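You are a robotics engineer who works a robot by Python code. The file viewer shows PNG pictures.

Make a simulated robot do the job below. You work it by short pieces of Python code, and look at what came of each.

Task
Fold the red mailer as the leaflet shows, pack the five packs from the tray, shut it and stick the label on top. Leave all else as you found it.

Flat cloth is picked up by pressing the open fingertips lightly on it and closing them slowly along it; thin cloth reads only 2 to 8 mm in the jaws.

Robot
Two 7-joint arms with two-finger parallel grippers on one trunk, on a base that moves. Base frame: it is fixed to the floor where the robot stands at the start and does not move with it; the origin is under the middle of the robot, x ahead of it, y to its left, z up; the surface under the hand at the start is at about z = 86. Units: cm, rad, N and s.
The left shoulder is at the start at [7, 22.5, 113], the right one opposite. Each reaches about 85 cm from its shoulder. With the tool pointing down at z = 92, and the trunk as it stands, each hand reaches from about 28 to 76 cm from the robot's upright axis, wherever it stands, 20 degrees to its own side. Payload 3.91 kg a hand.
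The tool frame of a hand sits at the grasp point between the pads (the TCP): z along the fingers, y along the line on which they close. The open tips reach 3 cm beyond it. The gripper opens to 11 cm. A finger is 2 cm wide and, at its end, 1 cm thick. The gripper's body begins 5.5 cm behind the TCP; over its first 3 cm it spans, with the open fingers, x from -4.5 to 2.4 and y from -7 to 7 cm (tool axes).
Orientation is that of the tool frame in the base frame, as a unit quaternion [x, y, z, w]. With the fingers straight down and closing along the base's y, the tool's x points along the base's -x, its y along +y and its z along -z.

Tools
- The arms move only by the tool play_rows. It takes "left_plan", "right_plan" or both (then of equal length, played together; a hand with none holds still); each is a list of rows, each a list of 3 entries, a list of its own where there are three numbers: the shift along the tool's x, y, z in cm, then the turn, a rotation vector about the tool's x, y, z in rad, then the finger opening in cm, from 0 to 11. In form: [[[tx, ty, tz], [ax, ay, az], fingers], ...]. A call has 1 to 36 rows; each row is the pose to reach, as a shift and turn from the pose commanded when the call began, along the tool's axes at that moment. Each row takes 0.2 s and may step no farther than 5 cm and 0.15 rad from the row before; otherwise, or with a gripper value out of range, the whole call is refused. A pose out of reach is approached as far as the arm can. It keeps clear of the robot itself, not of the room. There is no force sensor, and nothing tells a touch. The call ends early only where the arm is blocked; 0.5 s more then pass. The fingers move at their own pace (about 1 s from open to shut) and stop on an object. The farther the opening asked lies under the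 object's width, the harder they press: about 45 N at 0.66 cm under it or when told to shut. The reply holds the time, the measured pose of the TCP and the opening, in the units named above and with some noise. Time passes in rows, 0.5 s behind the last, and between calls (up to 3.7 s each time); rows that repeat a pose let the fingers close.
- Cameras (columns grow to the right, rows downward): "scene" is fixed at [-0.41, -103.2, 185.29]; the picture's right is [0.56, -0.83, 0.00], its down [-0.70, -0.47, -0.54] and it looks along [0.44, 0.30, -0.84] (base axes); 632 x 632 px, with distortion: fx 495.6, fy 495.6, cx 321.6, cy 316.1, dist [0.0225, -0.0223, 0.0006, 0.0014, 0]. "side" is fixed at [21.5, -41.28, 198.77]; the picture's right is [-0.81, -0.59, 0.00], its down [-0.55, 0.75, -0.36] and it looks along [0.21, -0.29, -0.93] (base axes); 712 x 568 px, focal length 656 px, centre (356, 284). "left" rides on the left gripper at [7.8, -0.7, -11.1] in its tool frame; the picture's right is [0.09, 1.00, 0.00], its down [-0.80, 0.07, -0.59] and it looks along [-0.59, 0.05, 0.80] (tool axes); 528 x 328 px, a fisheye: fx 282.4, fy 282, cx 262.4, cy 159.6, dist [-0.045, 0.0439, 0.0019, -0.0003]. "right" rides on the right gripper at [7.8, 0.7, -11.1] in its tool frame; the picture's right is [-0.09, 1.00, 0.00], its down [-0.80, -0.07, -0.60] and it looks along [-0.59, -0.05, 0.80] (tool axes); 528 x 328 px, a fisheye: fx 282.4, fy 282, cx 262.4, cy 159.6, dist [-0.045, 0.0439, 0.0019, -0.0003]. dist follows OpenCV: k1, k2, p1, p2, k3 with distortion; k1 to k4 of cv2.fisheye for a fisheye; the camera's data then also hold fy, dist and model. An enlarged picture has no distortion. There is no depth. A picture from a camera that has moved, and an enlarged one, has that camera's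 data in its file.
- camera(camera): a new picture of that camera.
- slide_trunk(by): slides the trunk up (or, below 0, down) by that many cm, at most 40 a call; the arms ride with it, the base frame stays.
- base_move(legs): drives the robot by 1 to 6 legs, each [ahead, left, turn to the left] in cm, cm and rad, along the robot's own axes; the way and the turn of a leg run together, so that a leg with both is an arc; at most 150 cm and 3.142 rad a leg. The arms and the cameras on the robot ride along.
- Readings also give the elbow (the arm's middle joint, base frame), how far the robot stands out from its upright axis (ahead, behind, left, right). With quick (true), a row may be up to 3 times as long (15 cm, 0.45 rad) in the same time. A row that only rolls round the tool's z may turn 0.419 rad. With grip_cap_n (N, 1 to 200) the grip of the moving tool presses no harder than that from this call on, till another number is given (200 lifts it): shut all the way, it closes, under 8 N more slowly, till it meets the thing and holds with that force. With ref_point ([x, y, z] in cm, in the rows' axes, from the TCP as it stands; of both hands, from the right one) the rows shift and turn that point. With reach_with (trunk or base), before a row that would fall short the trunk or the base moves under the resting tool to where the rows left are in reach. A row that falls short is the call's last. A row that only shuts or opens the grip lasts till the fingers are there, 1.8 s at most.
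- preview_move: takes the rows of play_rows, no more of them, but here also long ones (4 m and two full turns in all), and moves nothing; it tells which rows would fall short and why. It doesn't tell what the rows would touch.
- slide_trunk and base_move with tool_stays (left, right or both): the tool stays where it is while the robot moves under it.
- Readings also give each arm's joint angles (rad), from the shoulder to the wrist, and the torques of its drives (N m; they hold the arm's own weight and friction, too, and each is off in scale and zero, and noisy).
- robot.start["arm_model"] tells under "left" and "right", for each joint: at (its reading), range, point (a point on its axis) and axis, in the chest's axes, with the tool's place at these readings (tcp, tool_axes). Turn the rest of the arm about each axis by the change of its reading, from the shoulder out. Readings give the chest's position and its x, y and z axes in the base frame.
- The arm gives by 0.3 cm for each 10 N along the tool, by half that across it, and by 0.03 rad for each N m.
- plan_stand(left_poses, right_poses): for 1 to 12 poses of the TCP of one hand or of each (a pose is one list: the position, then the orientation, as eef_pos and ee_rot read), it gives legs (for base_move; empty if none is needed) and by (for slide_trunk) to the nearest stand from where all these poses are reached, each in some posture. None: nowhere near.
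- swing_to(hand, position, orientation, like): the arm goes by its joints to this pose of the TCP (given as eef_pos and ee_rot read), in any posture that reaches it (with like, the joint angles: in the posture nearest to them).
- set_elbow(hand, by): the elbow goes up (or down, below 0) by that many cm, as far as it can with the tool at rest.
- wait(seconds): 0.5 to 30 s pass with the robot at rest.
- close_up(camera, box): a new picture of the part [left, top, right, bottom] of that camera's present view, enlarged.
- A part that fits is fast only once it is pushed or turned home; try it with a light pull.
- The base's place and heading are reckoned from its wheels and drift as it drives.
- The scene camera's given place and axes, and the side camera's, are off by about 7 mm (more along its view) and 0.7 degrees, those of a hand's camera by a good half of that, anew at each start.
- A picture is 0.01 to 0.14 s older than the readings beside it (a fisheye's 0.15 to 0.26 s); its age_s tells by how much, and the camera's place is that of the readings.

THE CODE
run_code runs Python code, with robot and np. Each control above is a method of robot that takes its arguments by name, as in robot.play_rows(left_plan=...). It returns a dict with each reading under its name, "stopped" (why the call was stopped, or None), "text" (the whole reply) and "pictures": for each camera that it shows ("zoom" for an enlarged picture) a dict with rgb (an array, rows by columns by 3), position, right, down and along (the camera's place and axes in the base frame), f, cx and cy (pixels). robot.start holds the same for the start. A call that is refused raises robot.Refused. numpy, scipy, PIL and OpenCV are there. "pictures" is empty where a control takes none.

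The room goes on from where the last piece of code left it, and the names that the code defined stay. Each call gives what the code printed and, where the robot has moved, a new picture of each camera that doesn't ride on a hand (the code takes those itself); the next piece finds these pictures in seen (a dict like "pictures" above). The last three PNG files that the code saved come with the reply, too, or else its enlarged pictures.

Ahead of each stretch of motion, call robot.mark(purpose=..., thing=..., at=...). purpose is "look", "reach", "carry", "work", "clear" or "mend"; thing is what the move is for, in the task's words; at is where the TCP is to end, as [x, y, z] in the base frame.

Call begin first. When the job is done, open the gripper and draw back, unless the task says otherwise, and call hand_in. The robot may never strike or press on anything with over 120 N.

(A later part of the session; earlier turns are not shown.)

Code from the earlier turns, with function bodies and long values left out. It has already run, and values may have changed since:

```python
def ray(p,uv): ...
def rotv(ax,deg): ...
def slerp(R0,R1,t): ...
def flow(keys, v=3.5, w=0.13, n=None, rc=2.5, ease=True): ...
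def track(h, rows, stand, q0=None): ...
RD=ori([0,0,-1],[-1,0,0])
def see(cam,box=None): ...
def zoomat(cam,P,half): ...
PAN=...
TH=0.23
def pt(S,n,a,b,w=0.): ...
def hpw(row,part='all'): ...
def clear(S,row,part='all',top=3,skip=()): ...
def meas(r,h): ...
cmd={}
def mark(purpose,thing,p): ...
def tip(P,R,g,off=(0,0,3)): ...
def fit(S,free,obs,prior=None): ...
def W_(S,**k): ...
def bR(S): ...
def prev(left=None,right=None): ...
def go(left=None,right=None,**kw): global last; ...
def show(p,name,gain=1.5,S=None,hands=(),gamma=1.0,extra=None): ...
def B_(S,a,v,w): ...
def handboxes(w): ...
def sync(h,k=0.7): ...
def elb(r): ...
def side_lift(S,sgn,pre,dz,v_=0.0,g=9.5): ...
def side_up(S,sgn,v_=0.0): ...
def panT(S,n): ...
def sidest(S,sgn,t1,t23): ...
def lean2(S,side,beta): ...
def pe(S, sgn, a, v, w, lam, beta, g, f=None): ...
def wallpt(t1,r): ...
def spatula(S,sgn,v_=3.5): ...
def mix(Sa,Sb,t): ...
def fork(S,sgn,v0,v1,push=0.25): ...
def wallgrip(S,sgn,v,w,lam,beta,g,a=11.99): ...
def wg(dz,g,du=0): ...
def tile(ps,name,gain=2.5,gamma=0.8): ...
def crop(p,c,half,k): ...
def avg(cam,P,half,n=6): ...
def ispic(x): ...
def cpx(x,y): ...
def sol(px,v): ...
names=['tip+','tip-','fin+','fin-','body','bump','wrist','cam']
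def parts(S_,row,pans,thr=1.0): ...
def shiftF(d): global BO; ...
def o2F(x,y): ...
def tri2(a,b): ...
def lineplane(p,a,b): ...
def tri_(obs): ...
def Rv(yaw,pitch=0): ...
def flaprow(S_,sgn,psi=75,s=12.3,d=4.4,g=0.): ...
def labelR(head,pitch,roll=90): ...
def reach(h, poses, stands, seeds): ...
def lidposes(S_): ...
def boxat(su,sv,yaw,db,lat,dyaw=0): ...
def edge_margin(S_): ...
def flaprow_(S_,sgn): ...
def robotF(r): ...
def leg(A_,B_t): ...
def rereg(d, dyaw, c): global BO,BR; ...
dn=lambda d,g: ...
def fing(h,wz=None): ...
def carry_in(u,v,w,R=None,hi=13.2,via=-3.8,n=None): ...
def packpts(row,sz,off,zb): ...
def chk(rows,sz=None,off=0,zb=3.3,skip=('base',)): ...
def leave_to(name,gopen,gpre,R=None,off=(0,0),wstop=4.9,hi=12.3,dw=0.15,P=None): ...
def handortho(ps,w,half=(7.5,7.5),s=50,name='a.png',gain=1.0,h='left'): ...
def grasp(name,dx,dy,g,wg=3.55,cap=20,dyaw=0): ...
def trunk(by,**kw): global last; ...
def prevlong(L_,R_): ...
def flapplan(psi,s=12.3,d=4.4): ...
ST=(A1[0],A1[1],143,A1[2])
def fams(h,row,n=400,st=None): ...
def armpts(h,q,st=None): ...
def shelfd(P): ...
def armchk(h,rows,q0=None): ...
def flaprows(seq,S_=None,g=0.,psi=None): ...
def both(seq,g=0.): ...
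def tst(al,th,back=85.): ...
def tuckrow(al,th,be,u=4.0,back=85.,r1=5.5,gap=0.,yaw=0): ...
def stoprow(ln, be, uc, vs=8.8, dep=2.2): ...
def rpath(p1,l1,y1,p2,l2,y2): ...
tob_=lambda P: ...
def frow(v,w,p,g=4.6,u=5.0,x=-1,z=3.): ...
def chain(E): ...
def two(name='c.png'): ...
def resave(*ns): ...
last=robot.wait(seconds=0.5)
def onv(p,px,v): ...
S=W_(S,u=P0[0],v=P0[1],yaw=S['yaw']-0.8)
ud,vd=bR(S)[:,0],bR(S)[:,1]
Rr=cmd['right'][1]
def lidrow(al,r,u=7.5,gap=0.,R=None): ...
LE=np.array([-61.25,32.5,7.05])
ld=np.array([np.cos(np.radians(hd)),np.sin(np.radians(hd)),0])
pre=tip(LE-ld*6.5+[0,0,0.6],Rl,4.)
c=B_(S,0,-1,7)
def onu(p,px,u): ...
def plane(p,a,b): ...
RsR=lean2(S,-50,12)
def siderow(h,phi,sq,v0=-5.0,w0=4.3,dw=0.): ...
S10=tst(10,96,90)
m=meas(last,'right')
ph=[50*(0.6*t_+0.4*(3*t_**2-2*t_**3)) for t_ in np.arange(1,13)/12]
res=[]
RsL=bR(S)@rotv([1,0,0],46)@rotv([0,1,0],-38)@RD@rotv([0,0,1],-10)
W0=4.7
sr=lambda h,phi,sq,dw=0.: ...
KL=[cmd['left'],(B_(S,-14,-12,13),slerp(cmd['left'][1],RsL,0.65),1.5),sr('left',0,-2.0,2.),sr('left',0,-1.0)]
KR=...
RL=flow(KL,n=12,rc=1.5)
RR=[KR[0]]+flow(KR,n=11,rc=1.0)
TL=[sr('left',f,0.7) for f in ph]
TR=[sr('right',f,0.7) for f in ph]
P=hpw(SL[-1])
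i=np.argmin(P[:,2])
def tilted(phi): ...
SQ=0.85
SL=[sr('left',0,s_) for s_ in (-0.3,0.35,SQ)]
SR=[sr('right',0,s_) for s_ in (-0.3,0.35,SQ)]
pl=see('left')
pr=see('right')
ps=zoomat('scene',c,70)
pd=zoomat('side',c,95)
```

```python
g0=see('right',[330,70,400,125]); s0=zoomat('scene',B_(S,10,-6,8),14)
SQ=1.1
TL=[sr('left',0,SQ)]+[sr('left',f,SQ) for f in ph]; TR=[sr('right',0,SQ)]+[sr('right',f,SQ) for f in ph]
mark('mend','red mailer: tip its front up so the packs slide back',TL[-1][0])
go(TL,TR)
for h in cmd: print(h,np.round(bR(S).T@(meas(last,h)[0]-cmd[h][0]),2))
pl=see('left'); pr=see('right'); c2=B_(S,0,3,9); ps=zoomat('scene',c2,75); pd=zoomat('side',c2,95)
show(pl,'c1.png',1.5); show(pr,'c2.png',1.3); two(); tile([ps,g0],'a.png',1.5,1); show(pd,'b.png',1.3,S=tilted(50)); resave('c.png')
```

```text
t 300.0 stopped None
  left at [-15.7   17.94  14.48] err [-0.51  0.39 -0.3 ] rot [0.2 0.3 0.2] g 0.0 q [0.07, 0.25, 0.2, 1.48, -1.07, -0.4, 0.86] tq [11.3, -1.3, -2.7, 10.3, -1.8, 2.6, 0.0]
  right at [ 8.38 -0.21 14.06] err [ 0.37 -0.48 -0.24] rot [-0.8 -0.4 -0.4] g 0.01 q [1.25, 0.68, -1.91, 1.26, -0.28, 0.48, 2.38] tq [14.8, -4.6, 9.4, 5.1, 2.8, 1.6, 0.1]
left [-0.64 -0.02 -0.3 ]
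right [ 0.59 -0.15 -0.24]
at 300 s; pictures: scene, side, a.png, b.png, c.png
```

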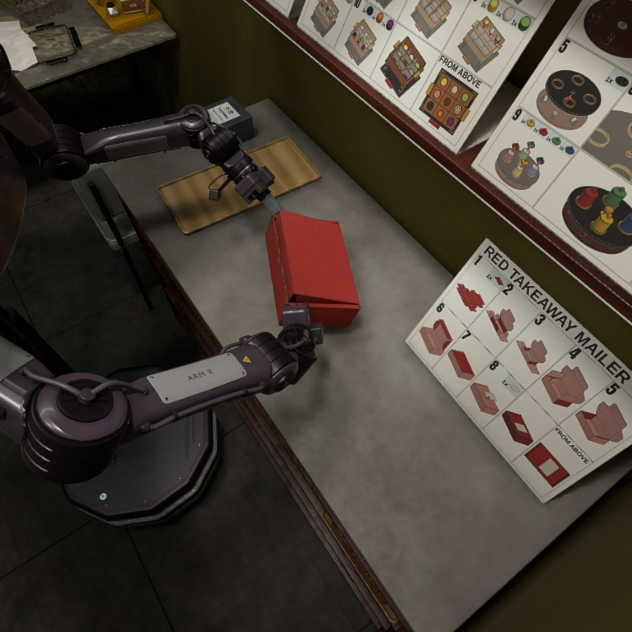

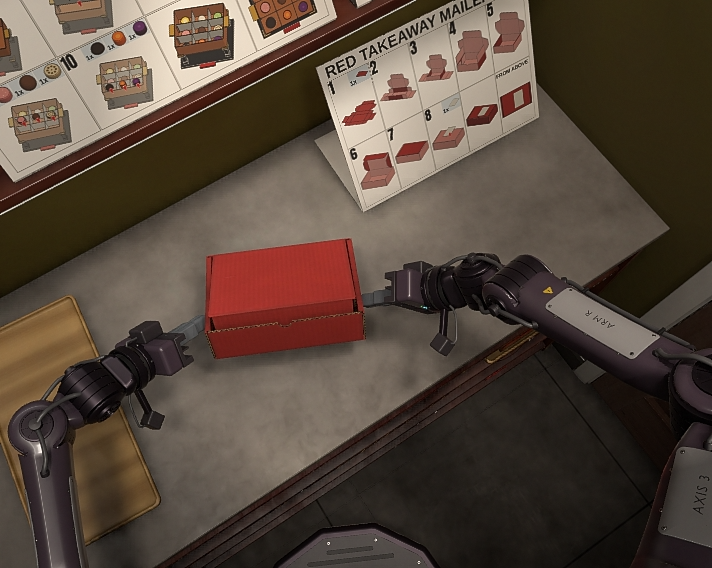

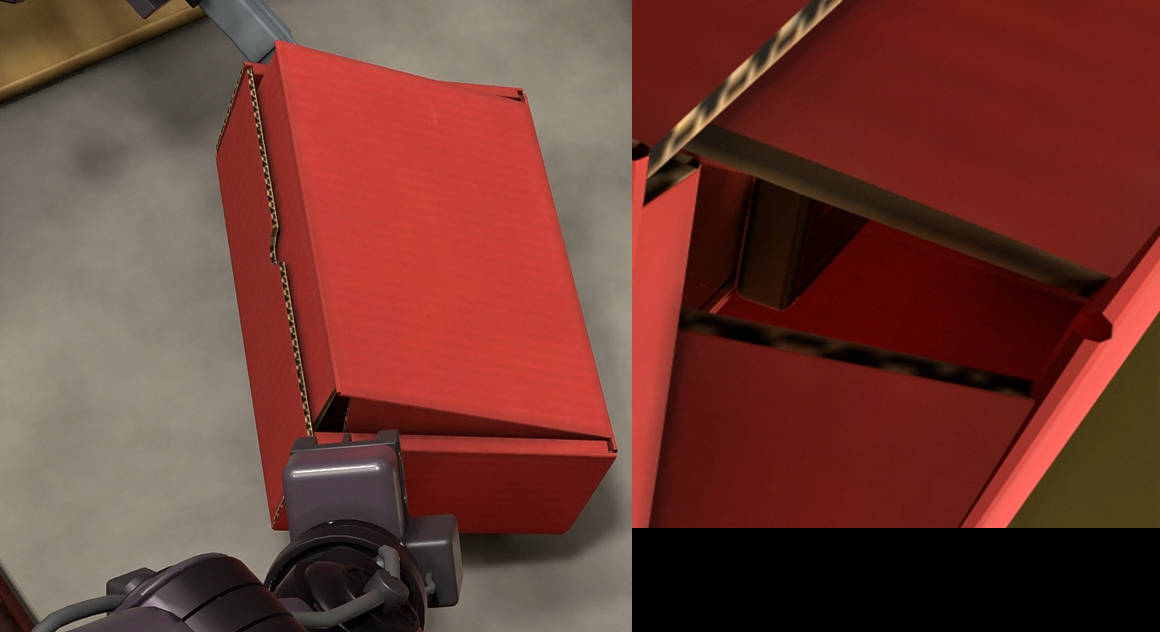

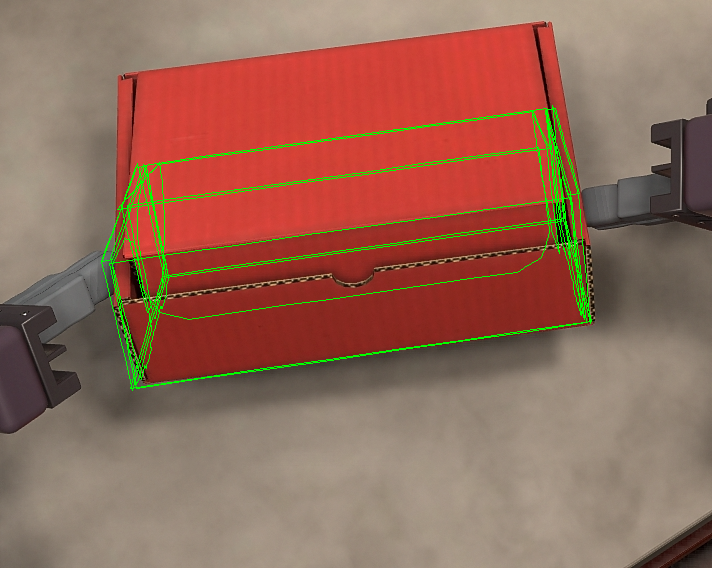

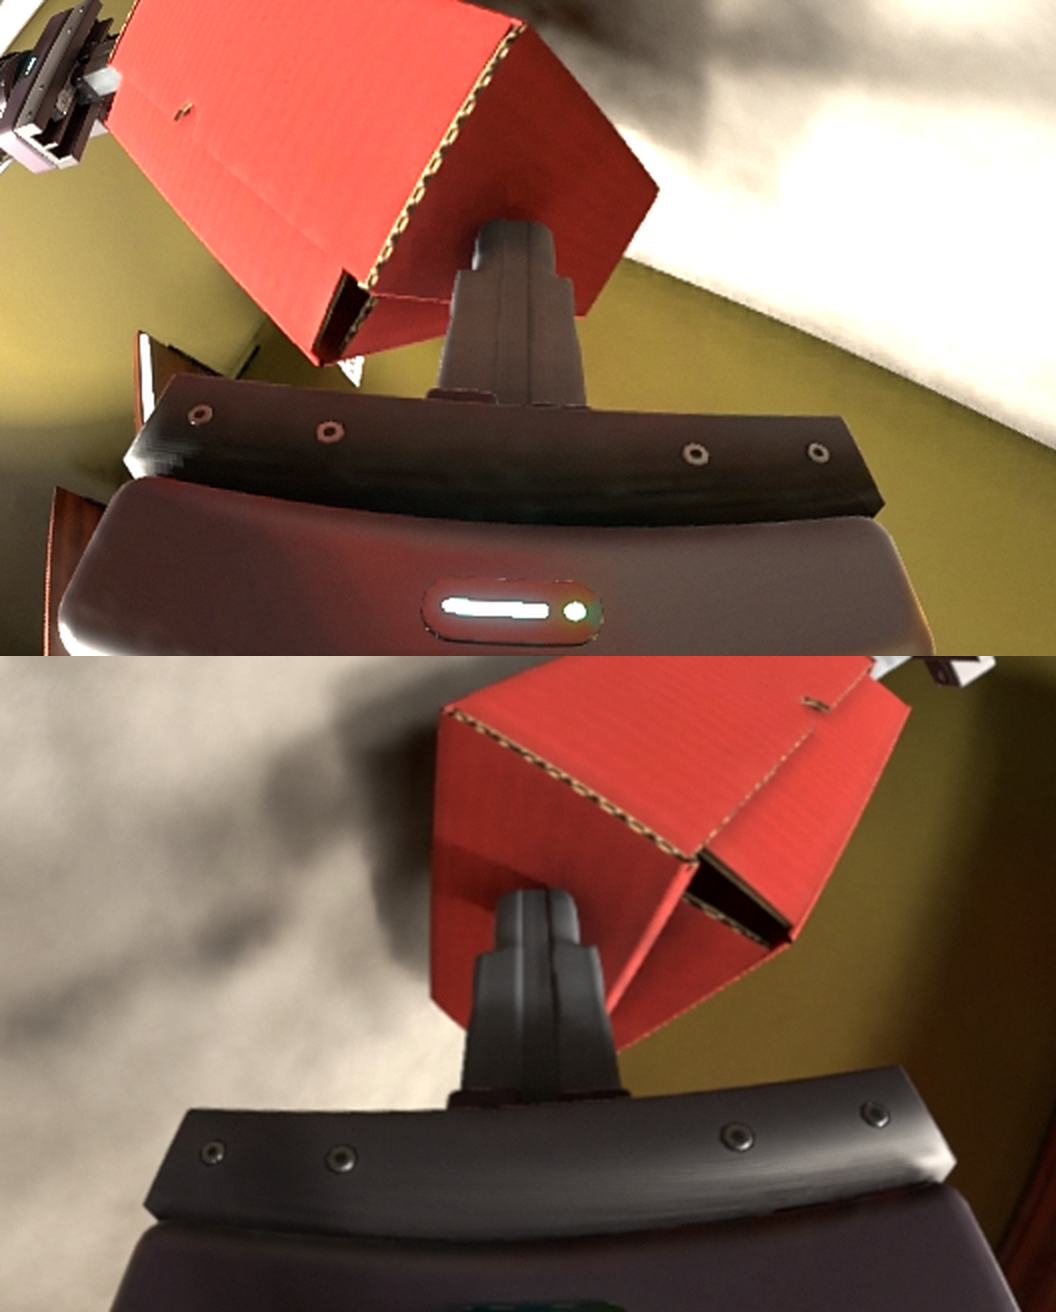

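```python
obs=[(ps,'lid',(-11.23,30.62,-TH),(278,41)),(pd,'lid',(-11.23,30.62,-TH),(125,258)),(ps,'lid',(11.23,30.62,-TH),(337,391)),(pd,'lid',(11.23,30.62,-TH),(560,198)),
(pd,'lid',(-11.23,15.2,-TH),(137,76)),(ps,'lid',(-11.23,15.2,-TH),(526,101)),(pd,'lid',(11.23,15.2,-TH),(533,25)),(ps,'lid',(11.23,15.2,-TH),(609,436)),
(ps,'base',(12.4,8.1,-0.2),(569,533)),(ps,'base',(12.4,-8.1,-0.2),(273,528)),(pd,'base',(12.4,-8.1,-0.2),(593,323)),(pd,'base',(-12.4,-8.1,-0.2),(146,383))]
ST_=fit(tilted(20),['u','v','w','yaw','tilt','roll','lid'],obs); print({k:ST_[k] for k in ['u','v','w','yaw','tilt','roll','lid']})
print('rear edge',np.round(tob_(pt(ST_,'base',0,8.2,-0.23)),2))
def rotrow(h,row,a,dw=0.,dv=0.):
    sg=-1 if h=='left' else 1; R=row[1]; C=np.array([[x,y,3.] for x in (-1,1) for y in (-1,1)]); c_=C[np.argmin(sg*(C@R.T@ud))]; c_=c_*[0.7,0.9,1]
    P=row[0]+R@c_+[0,0,dw]+vd*dv; R2=rotv(ud,-a)@R; return (P-R2@c_,R2,0.)
for h in cmd:
    rows=[rotrow(h,cmd[h],a) for a in (6,12,18,24,30,36)]; print(h,armchk(h,rows)); prevlong(*( (rows,None) if h=='left' else (None,rows)))
```

```text
res [0.11 0.12 0.09 0.12 0.16 0.13 0.18 0.19 0.08 0.14 0.12 0.2 ]
{'u': -1.51, 'v': 11.41, 'w': 6.82, 'yaw': -39.22, 'tilt': -17.87, 'roll': -0.0, 'lid': 79.38}
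rear edge [ 0.34 14.34  4.08]
left [(19.0, 0.37), (16.6, 0.32), (14.3, 0.27), (12.2, 0.21), (10.2, 0.16), (8.3, 0.14)]
every row is in reach
right [(30.3, 0.6), (29.1, 0.59), (27.5, 0.55), (25.7, 0.53), (24.3, 0.49), (23.7, 0.36)]
every row is in reach
at 300 s; pictures: scene, side
```

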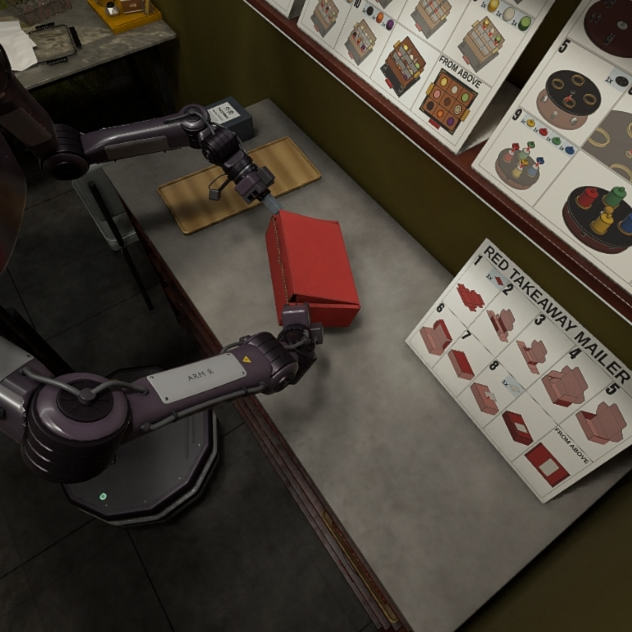

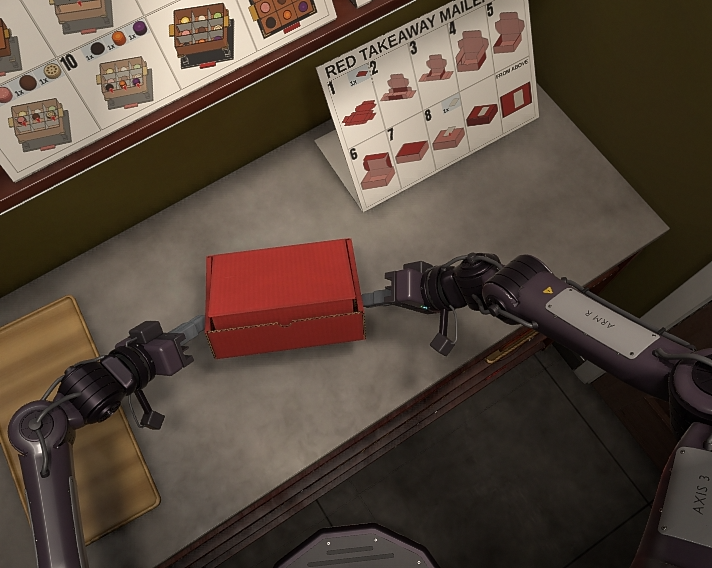

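```python
BL,BRr=cmd['left'],cmd['right']
aa=[3,8,14,20,25,29,31]
TL=[rotrow('left',BL,a,dw=0.5*a/31) for a in aa]; TR=[rotrow('right',BRr,a,dw=0.5*a/31) for a in aa]
mark('mend','red mailer: tip it further so the packs slide back',TL[-1][0])
go(TL,TR)
for h in cmd: print(h,np.round(bR(S).T@(meas(last,h)[0]-cmd[h][0]),2))
pl=see('left'); pr=see('right'); ps=zoomat('scene',c2,75); pd=zoomat('side',c2,95)
show(pl,'c1.png',1.5); show(pr,'c2.png',1.3); two(); show(ps,'a.png',1.5); show(pd,'b.png',1.3,S=tilted(50)); resave('c.png')
```

```text
t 301.9 stopped None
  left at [-15.05  18.7   15.19] err [-0.45  0.41 -0.31] rot [ 0.6  0.9 -0.3] g 0.0 q [0.48, 0.43, -0.09, 1.15, -1.42, -0.48, 1.51] tq [17.3, -1.8, 1.6, 9.2, -0.1, 3.2, -0.0]
  right at [ 8.65  0.39 14.54] err [ 0.22 -0.39 -0.04] rot [-0.7 -0.6 -0.1] g 0.01 q [1.31, 0.36, -2.01, 0.77, -0.63, 0.99, 2.62] tq [16.8, -5.4, 7.6, 1.9, 1.8, 1.9, 0.1]
left [-0.61  0.04 -0.31]
right [ 0.42 -0.17 -0.04]
at 302 s; pictures: scene, side, a.png, b.png, c.png
```

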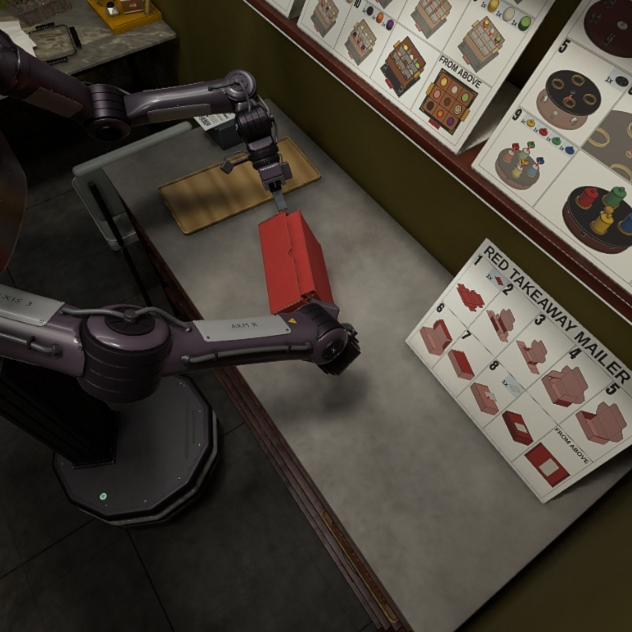

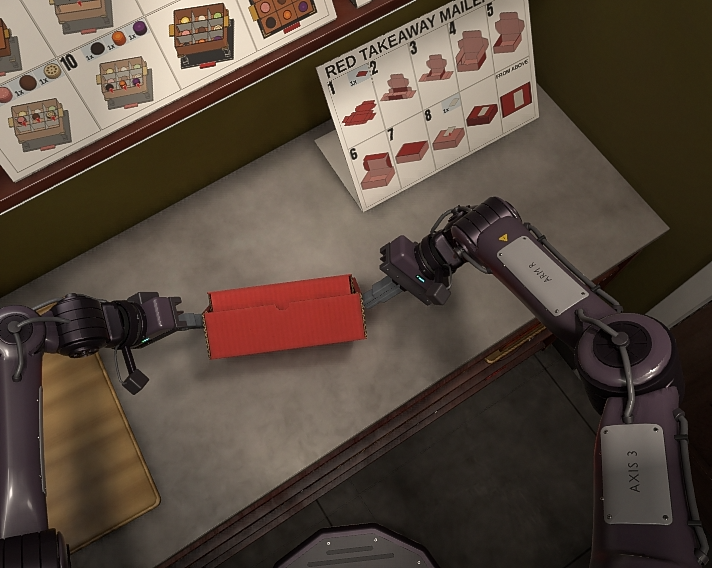

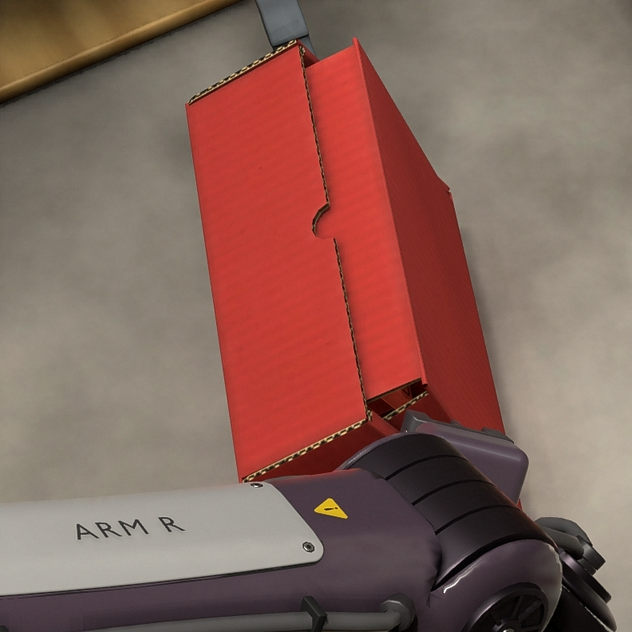

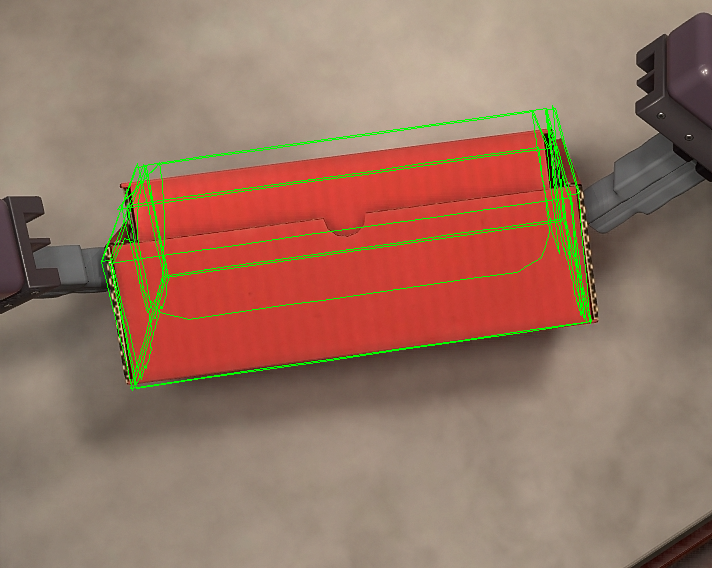

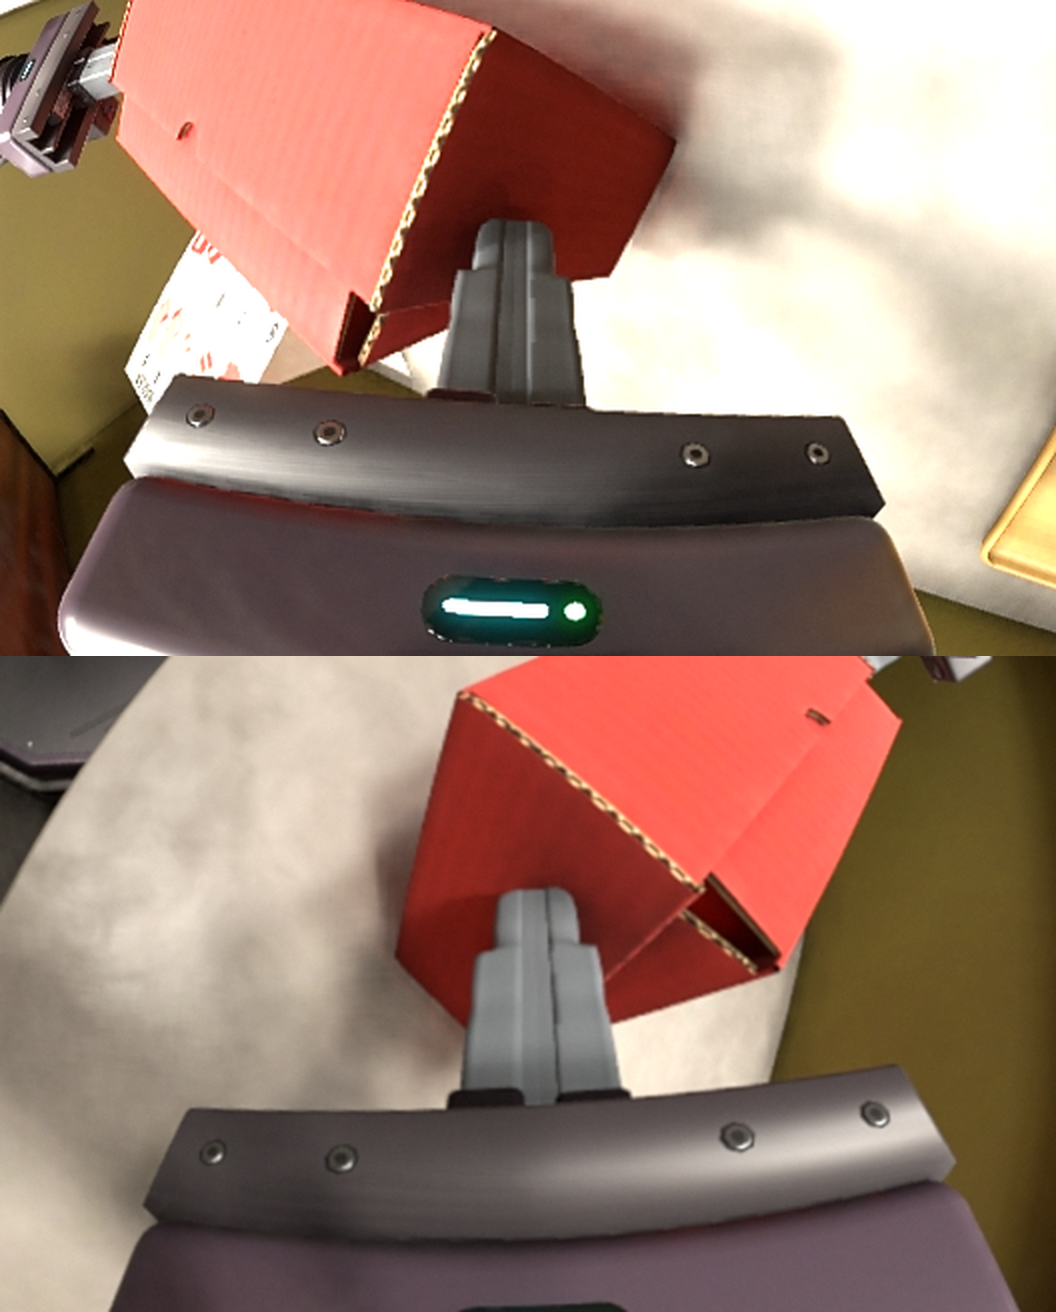

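```python
obs=[(ps,'lid',(-11.23,30.62,-TH),(356,38)),(pd,'lid',(-11.23,30.62,-TH),(121,184)),(ps,'lid',(11.23,30.62,-TH),(427,384)),
(ps,'base',(12.4,-8.1,-0.2),(240,482)),(ps,'base',(-12.4,-8.1,-0.2),(186,104)),(pd,'base',(12.4,-8.1,-0.2),(596,322)),(pd,'base',(-12.4,-8.1,-0.2),(128,384)),
(pl,'base',(-12.4,8.1,-0.2),(677/2,142/2)),(pl,'base',(-12.4,-8.1,-0.2),(492/2,29/2)),(pr,'base',(12.4,8.1,-0.2),(396/2,(957-656)/2)),(pr,'base',(12.4,-8.1,-0.2),(460/2,(692-656)/2)),(pl,'base',(-12.4,8.1,7.2),(610/2,275/2))]
ST_=fit(tilted(55),['u','v','w','yaw','tilt','roll','lid'],obs); print({k:ST_[k] for k in ['u','v','w','yaw','tilt','roll','lid']})
A_=tob_(pt(ST_,'base',0,8.2,-0.23)); print('rear edge',np.round(A_,2))
Rb,tb=panT(ST_,'base')
def cpt(h,row):
    sg=-1 if h=='left' else 1; R=row[1]; C=np.array([[x,y,3.] for x in (-1,1) for y in (-1,1)]); return C[np.argmin(sg*(C@R.T@ud))]*[0.7,0.9,1]
for h in cmd:
    m=meas(last,h); print(h,'contact in box',np.round(Rb.T@(m[0]+m[1]@cpt(h,m)-tb),2),'in S',np.round(tob_(m[0]+m[1]@cpt(h,m)),2))
g1=zoomat('scene',pt(ST_,'base',10.5,-7,8),10); g2=zoomat('side',pt(ST_,'base',11,-7,8),12); tile([g1,g2],'a.png',2.5,0.8)
```

```text
res [0.12 0.15 0.09 0.02 0.24 0.09 0.21 0.04 0.01 0.53 0.34 0.05]
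{'u': -4.5, 'v': 7.9, 'w': 6.87, 'yaw': -39.3, 'tilt': -59.59, 'roll': -0.05, 'lid': 79.58}
rear edge [ 0.16  5.95 -0.32]
left contact in box [-12.38  -4.75   4.68] in S [-12.26   3.78  13.33]
right contact in box [12.02 -4.75  4.84] in S [12.15  3.62 13.43]
at 302 s; pictures: a.png
```

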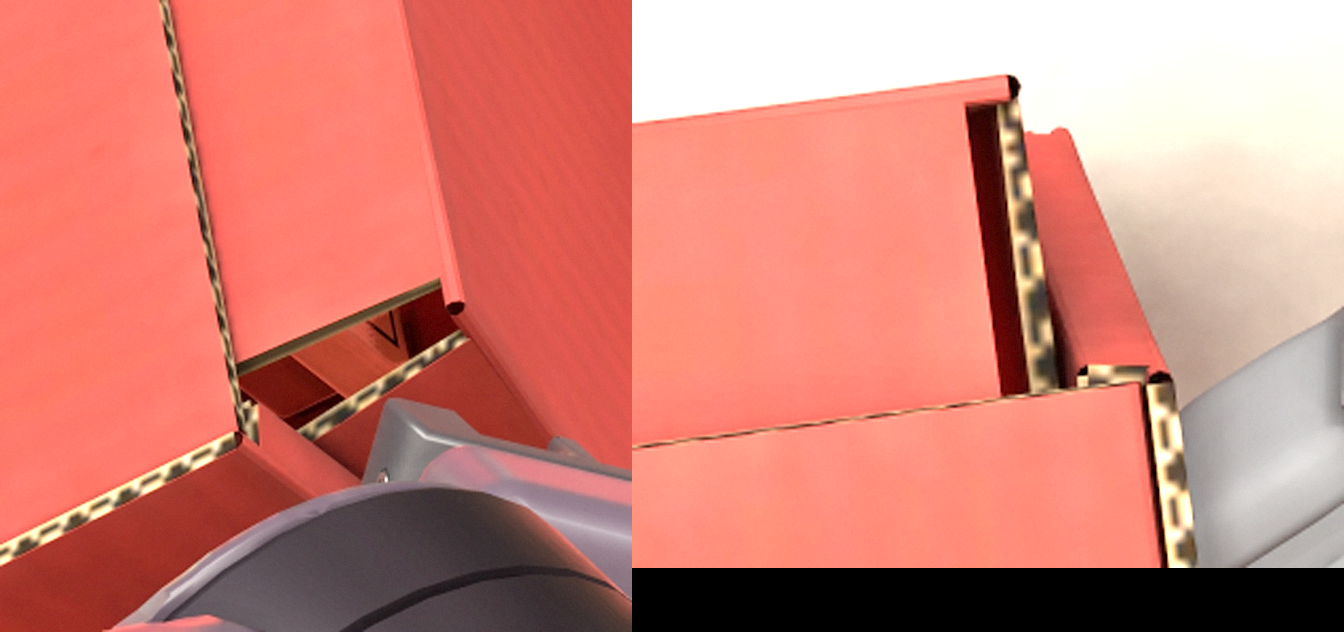

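```python
def inbox(p,px,w):
    o=Rb.T@(p['position']-tb); d=Rb.T@ray(p,np.array(px,float)); return o+d*(w-o[2])/d[2]
for px in [(397,345),(405,315),(290,355),(338,396)]: print([np.round(inbox(g1,px,w_),1).tolist() for w_ in (1.7,3.1)])
print(np.round(Rb.T@(g1['position']-tb),0))
```

```text
[[-0.3, 8.7, 1.7], [1.9, 5.7, 3.1]]
[[-1.2, 9.2, 1.7], [1.1, 6.1, 3.1]]
[[1.8, 4.9, 1.7], [4.0, 2.0, 3.1]]
[[1.8, 6.3, 1.7], [4.0, 3.3, 3.1]]
[ 67. -81.  43.]
at 302 s; pictures: none, as the robot has not moved
```

```python
def lowrow(h,phi,a,sq,dv=0.,dw=0.):
    sg=-1 if h=='left' else 1; R=rotv(ud,-a)@(RsL if h=='left' else RsR); c_=cpt(h,(0,R))
    f=np.radians(phi); d=(-12.95,4.98); v_,w_=5.95+dv+d[0]*np.cos(f)+d[1]*np.sin(f),-0.23+dw-d[0]*np.sin(f)+d[1]*np.cos(f)
    u_=tob_(cmd[h][0]+cmd[h][1]@c_)[0]+sg*(SQ-sq)
    return tip(B_(S,u_,v_,w_),R,0.,c_)
n=15; tt=np.arange(1,n+1)/n; tt=0.5*tt+0.5*(3*tt**2-2*tt**3)
rows={}
for h in cmd:
    rows[h]=[lowrow(h,59.6*(1-t_),31*max(0,1-t_/0.8),SQ,dv=5*np.clip((t_-0.3)/0.6,0,1),dw=0.2-0.35*t_) for t_ in tt]+[lowrow(h,0,0,s_,5,-0.1+dw_) for s_,dw_ in ((0.,0),(-1.2,0.4))]
    print(h,np.round(rows[h][0][0]-cmd[h][0],2),armchk(h,rows[h]))
prev(rows['left'],rows['right'])
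mark('mend','red mailer: set it down flat again',rows['left'][-1][0])
go(rows['left'],rows['right'])
c=B_(S,0,2,7)
pl=see('left'); pr=see('right'); ps=zoomat('scene',c,62); pd=zoomat('side',c,80)
show(pl,'c1.png',1.5); show(pr,'c2.png',1.3); two(); show(ps,'a.png',1.5); show(pd,'b.png',1.3); resave('c.png')
```

```text
left [-0.42 -0.52 -0.14] [(10.8, 0.1), (11.4, 0.18), (12.5, 0.25), (14.0, 0.34), (15.9, 0.43), (17.6, 0.51), (19.4, 0.6), (21.2, 0.7), (23.1, 0.78), (24.9, 0.85), (26.5, 0.91), (27.4, 0.93), (27.9, 0.94), (28.6, 0.95), (29.1, 0.96), (28.7, 0.95), (28.1, 0.93)]
right [-0.43 -0.54  0.05] [(25.3, 0.39), (26.3, 0.43), (27.5, 0.47), (29.0, 0.52), (30.7, 0.54), (32.1, 0.58), (33.5, 0.62), (34.9, 0.66), (36.1, 0.71), (37.4, 0.75), (38.5, 0.8), (39.2, 0.82), (39.7, 0.83), (40.3, 0.83), (40.7, 0.84), (41.0, 0.83), (41.2, 0.83)]
17 rows: every row is in reach
t 306.5 stopped None
  left at [-20.64  14.29   6.31] err [-0.06 -0.2  -0.33] rot [ 0.   0.2 -0.2] g 0.0 q [-0.1, 0.48, -0.06, 1.41, -0.79, -0.05, 0.87] tq [7.9, 4.5, 4.3, 7.5, 0.4, 0.8, 0.0]
  right at [ 6.13 -5.81  6.35] err [-0.08 -0.13  0.01] rot [-0.1 -0.1 -0.2] g 0.01 q [1.05, 0.71, -1.9, 1.23, -0.17, 0.47, 2.26] tq [12.8, 1.2, 6.0, 1.0, 1.2, 0.5, 0.0]
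at 307 s; pictures: scene, side, a.png, b.png, c.png
```

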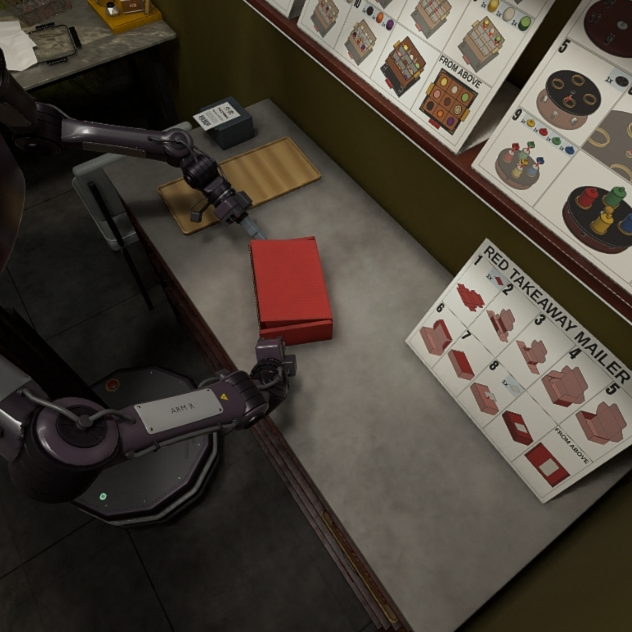

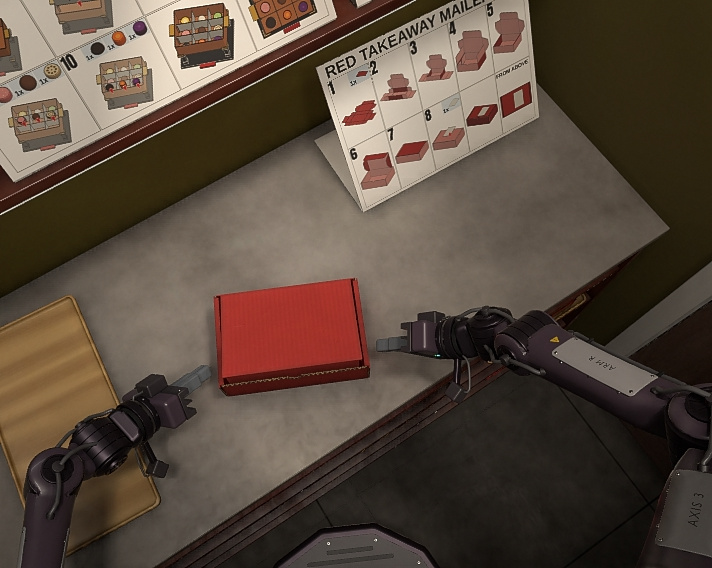

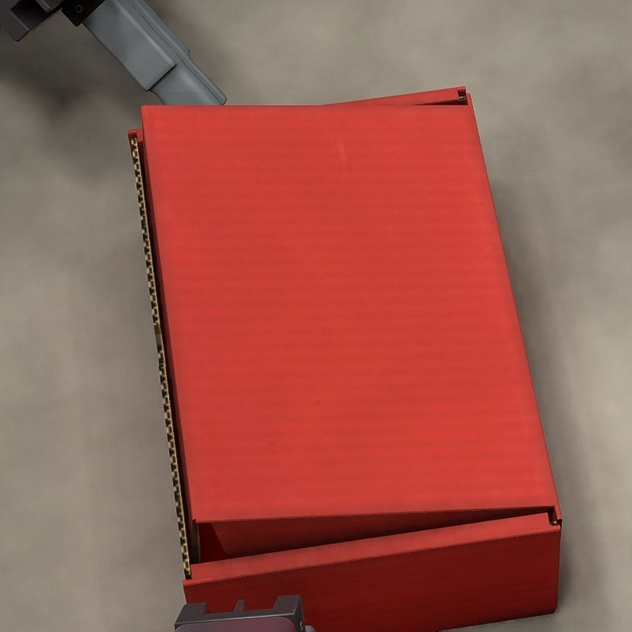

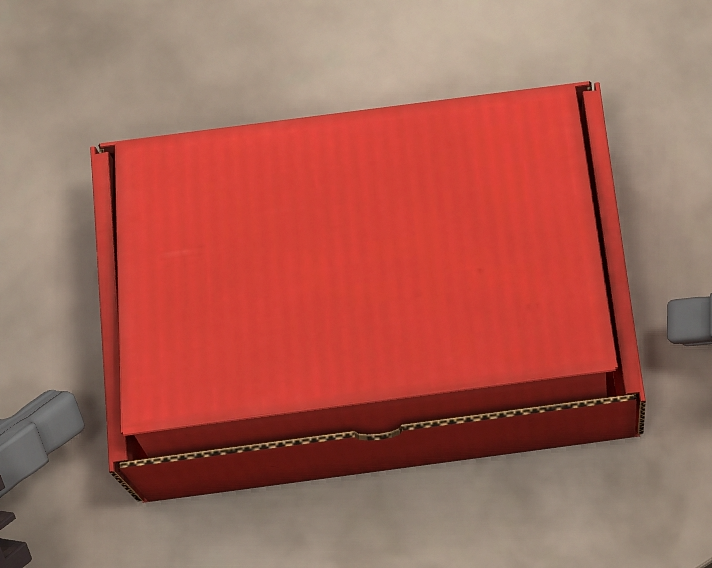

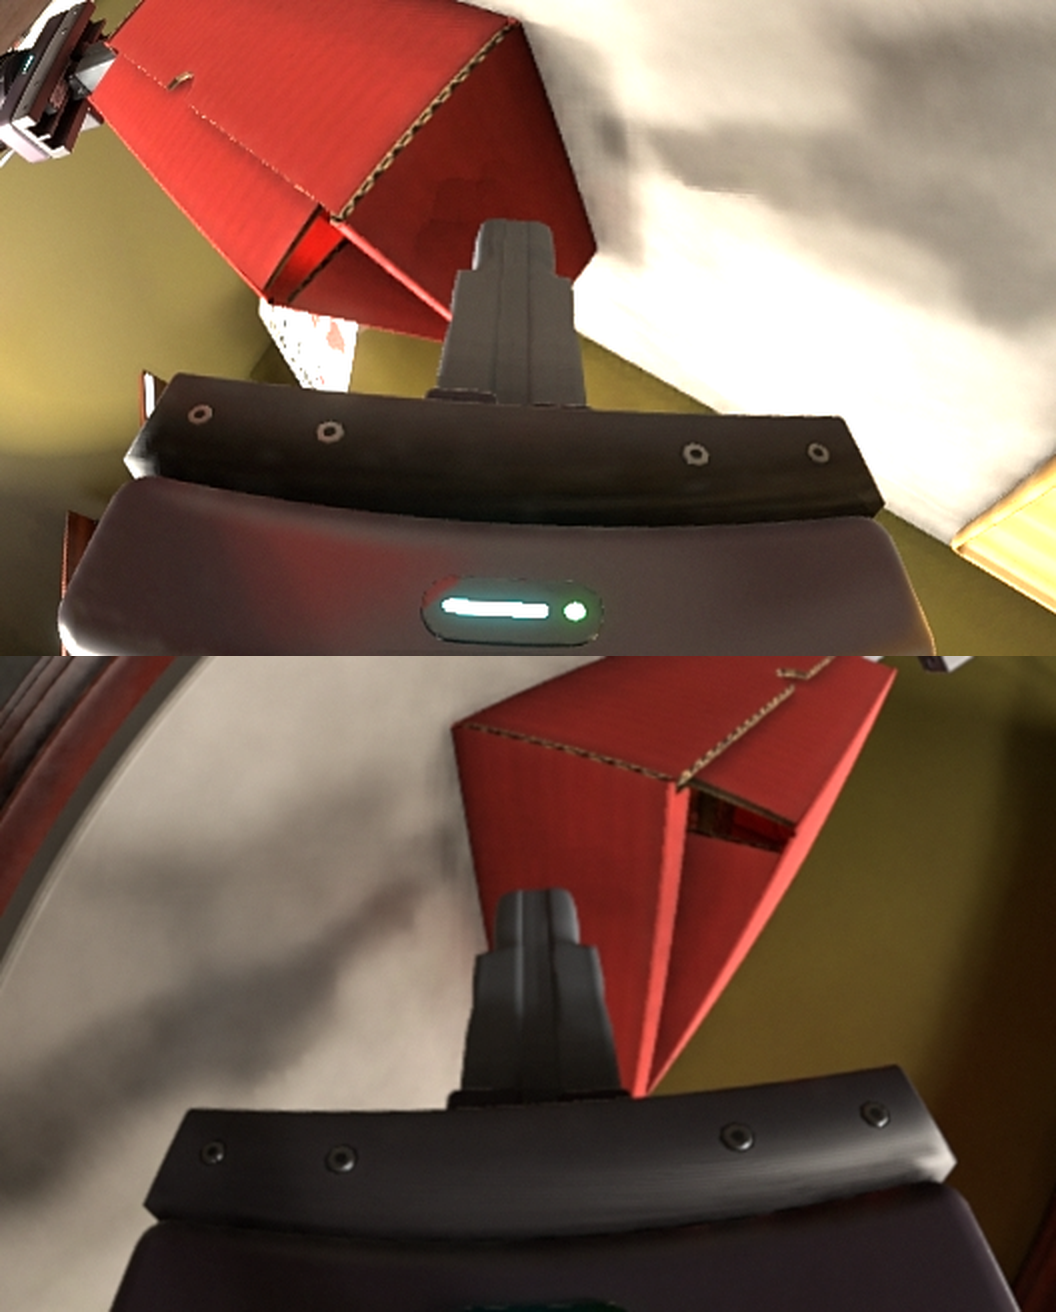

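```python
obs=[(ps,'lid',(-11.23,30.62,-TH),(142,106)),(pd,'lid',(-11.23,30.62,-TH),(121,433)),(ps,'lid',(11.23,30.62,-TH),(193,521)),(pd,'lid',(11.23,30.62,-TH),(616,369)),
(ps,'base',(12.4,8.1,-0.2),(557,612)),(pd,'base',(12.4,-8.1,-0.2),(641,435)),(pd,'base',(-12.4,-8.1,-0.2),(141,501)),
(pl,'base',(-12.4,8.1,-0.2),(596/2,249/2)),(pl,'base',(-12.4,-8.1,-0.2),(520/2,20/2)),(pr,'base',(12.4,-8.1,-0.2),(452/2,(727-656)/2)),(pd,'base',(-12.55,8.1,7.3),(91,148)),(pd,'base',(12.55,8.1,7.3),(600,83))]
Sn=fit(W_(S10,u=S['u']+2,v=S['v']+2),['u','v','yaw','lid'],obs); print({k:Sn[k] for k in ['u','v','yaw','lid']},np.round(tob_([Sn['u'],Sn['v'],0]),2))
S=W_(S,u=Sn['u'],v=Sn['v'],yaw=Sn['yaw']); ud,vd=bR(S)[:,0],bR(S)[:,1]; S10=tst(10.5,96,90); h0=90+S['yaw']
Rr=lean2(S,-42,12)
KR=[cmd['right'],(cmd['right'][0]+[0,0,4.5]+ud*0.3,slerp(RsR,Rr,0.4),0),lidrow(10.5,13.3,11.5,gap=2.2),lidrow(10.5,13.3,7.,gap=1.6),lidrow(10.5,13.3,6.5)]
KP=[KR[-1],lidrow(4,13.3,6.5),lidrow(-3.2,13.3,6.5)]
RR=flow(KR,v=2.0,rc=1.0)+flow(KP,v=0.7,rc=0.2)
K=[cmd['left'],(cmd['left'][0]+[-4,1.5,4],slerp(RsL,labelR(55,60,-50),0.25),1.),(np.array([-47,21,14.5]),labelR(62,68,-70),4.),tip(LE-ld*9+[1.5,0,2.5],labelR(73,82,-87),4.),pre]
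RL=flow(K,n=len(RR),rc=2.5); print(len(RR)); prev(RL,RR); print(armchk('left',RL)); print(armchk('right',RR))
print([clear(S10,r_,top=1)[0] for r_ in RR[:12]]); print([clear(S10,r_,top=1)[0] for r_ in RL])
```

```text
res [0.01 0.03 0.04 0.05 0.1  0.11 0.12 0.01 0.09 0.44 0.3  0.19]
{'u': -3.96, 'v': 8.33, 'yaw': -39.6, 'lid': 79.54} [0.26 2.67 0.  ]
16
16 rows: every row is in reach
[(28.8, 0.75), (29.3, 0.82), (30.1, 0.8), (31.2, 0.71), (32.2, 0.63), (33.2, 0.57), (34.1, 0.52), (34.7, 0.49), (35.2, 0.46), (35.6, 0.45), (37.6, 0.43), (39.9, 0.44), (42.1, 0.45), (44.1, 0.48), (45.6, 0.51), (46.6, 0.53)]
[(40.3, 0.68), (39.2, 0.7), (38.1, 0.72), (36.9, 0.74), (35.7, 0.72), (34.6, 0.7), (34.0, 0.69), (33.5, 0.68), (33.4, 0.68), (34.0, 0.7), (34.4, 0.71), (34.7, 0.71), (35.2, 0.73), (35.6, 0.73), (35.9, 0.74), (36.2, 0.75)]
[('wR', 1.21), ('wR', 1.43), ('sR', 2.37), ('fR', 1.95), ('lid', 1.99), ('lid', 2.08), ('lid', 1.91), ('lid', 1.69), ('lid', 1.14), ('lid', 0.0), ('lid', 0.0), ('lid', 0.0)]
[('wL', 2.92), ('wL', 4.91), ('wL', 7.32), ('table', 8.47), ('table', 8.85), ('table', 9.23), ('table', 9.6), ('table', 9.96), ('table', 10.3), ('table', 10.47), ('table', 9.7), ('table', 8.32), ('table', 7.07), ('table', 5.95), ('table', 4.58), ('table', 2.69)]
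at 307 s; pictures: scene, side
```

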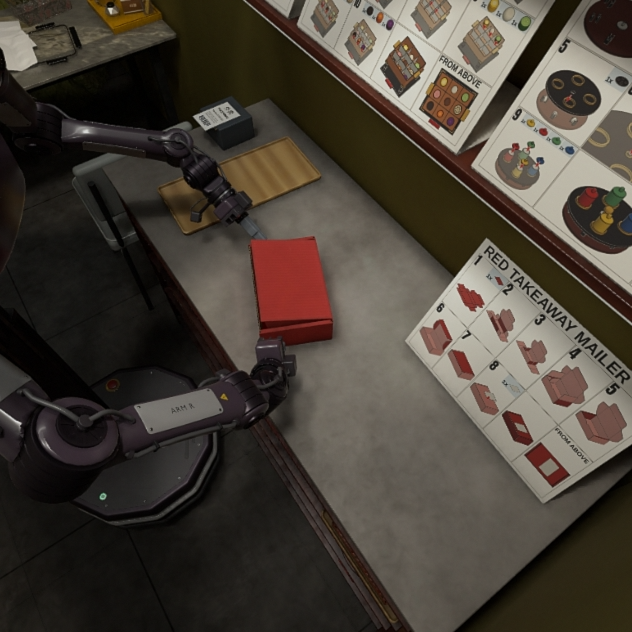

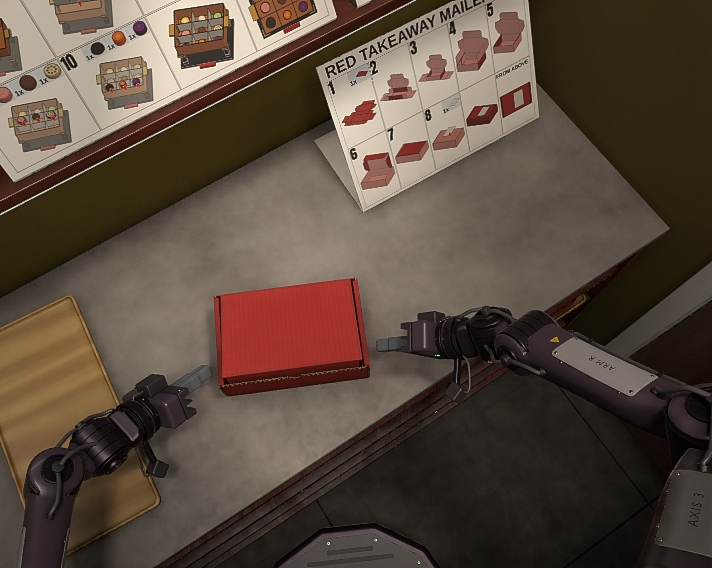

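```python
mark('work','red mailer: press the lid shut',KP[-1][0])
go(RL,RR)
c=B_(S,0,0,7)
pl=see('left'); pr=see('right'); ps=zoomat('scene',c,62); pd=zoomat('side',c,80)
show(pl,'c1.png',1.5); show(pr,'c2.png',1.3); two(); show(ps,'a.png',1.5); show(pd,'b.png',1.3); resave('c.png')
```

```text
t 310.2 stopped None
  left at [-63.51  23.29   7.67] err [-0.06  0.03 -0.18] rot [ 0.1  0.1 -0.1] g 3.95 q [-0.45, 0.08, 0.89, 1.24, -0.41, 0.59, 1.73] tq [-2.1, 5.5, 3.9, 7.4, 0.5, 0.9, -0.0]
  right at [-1.32 -1.73  9.58] err [-0.06 -0.04  0.17] rot [ 0.1  0.2 -0.2] g 0.01 q [1.16, 0.64, -1.91, 1.47, -0.29, 0.11, 2.38] tq [9.6, -0.6, 4.4, 1.6, 0.1, 0.2, 0.0]
at 310 s; pictures: scene, side, a.png, b.png, c.png
```

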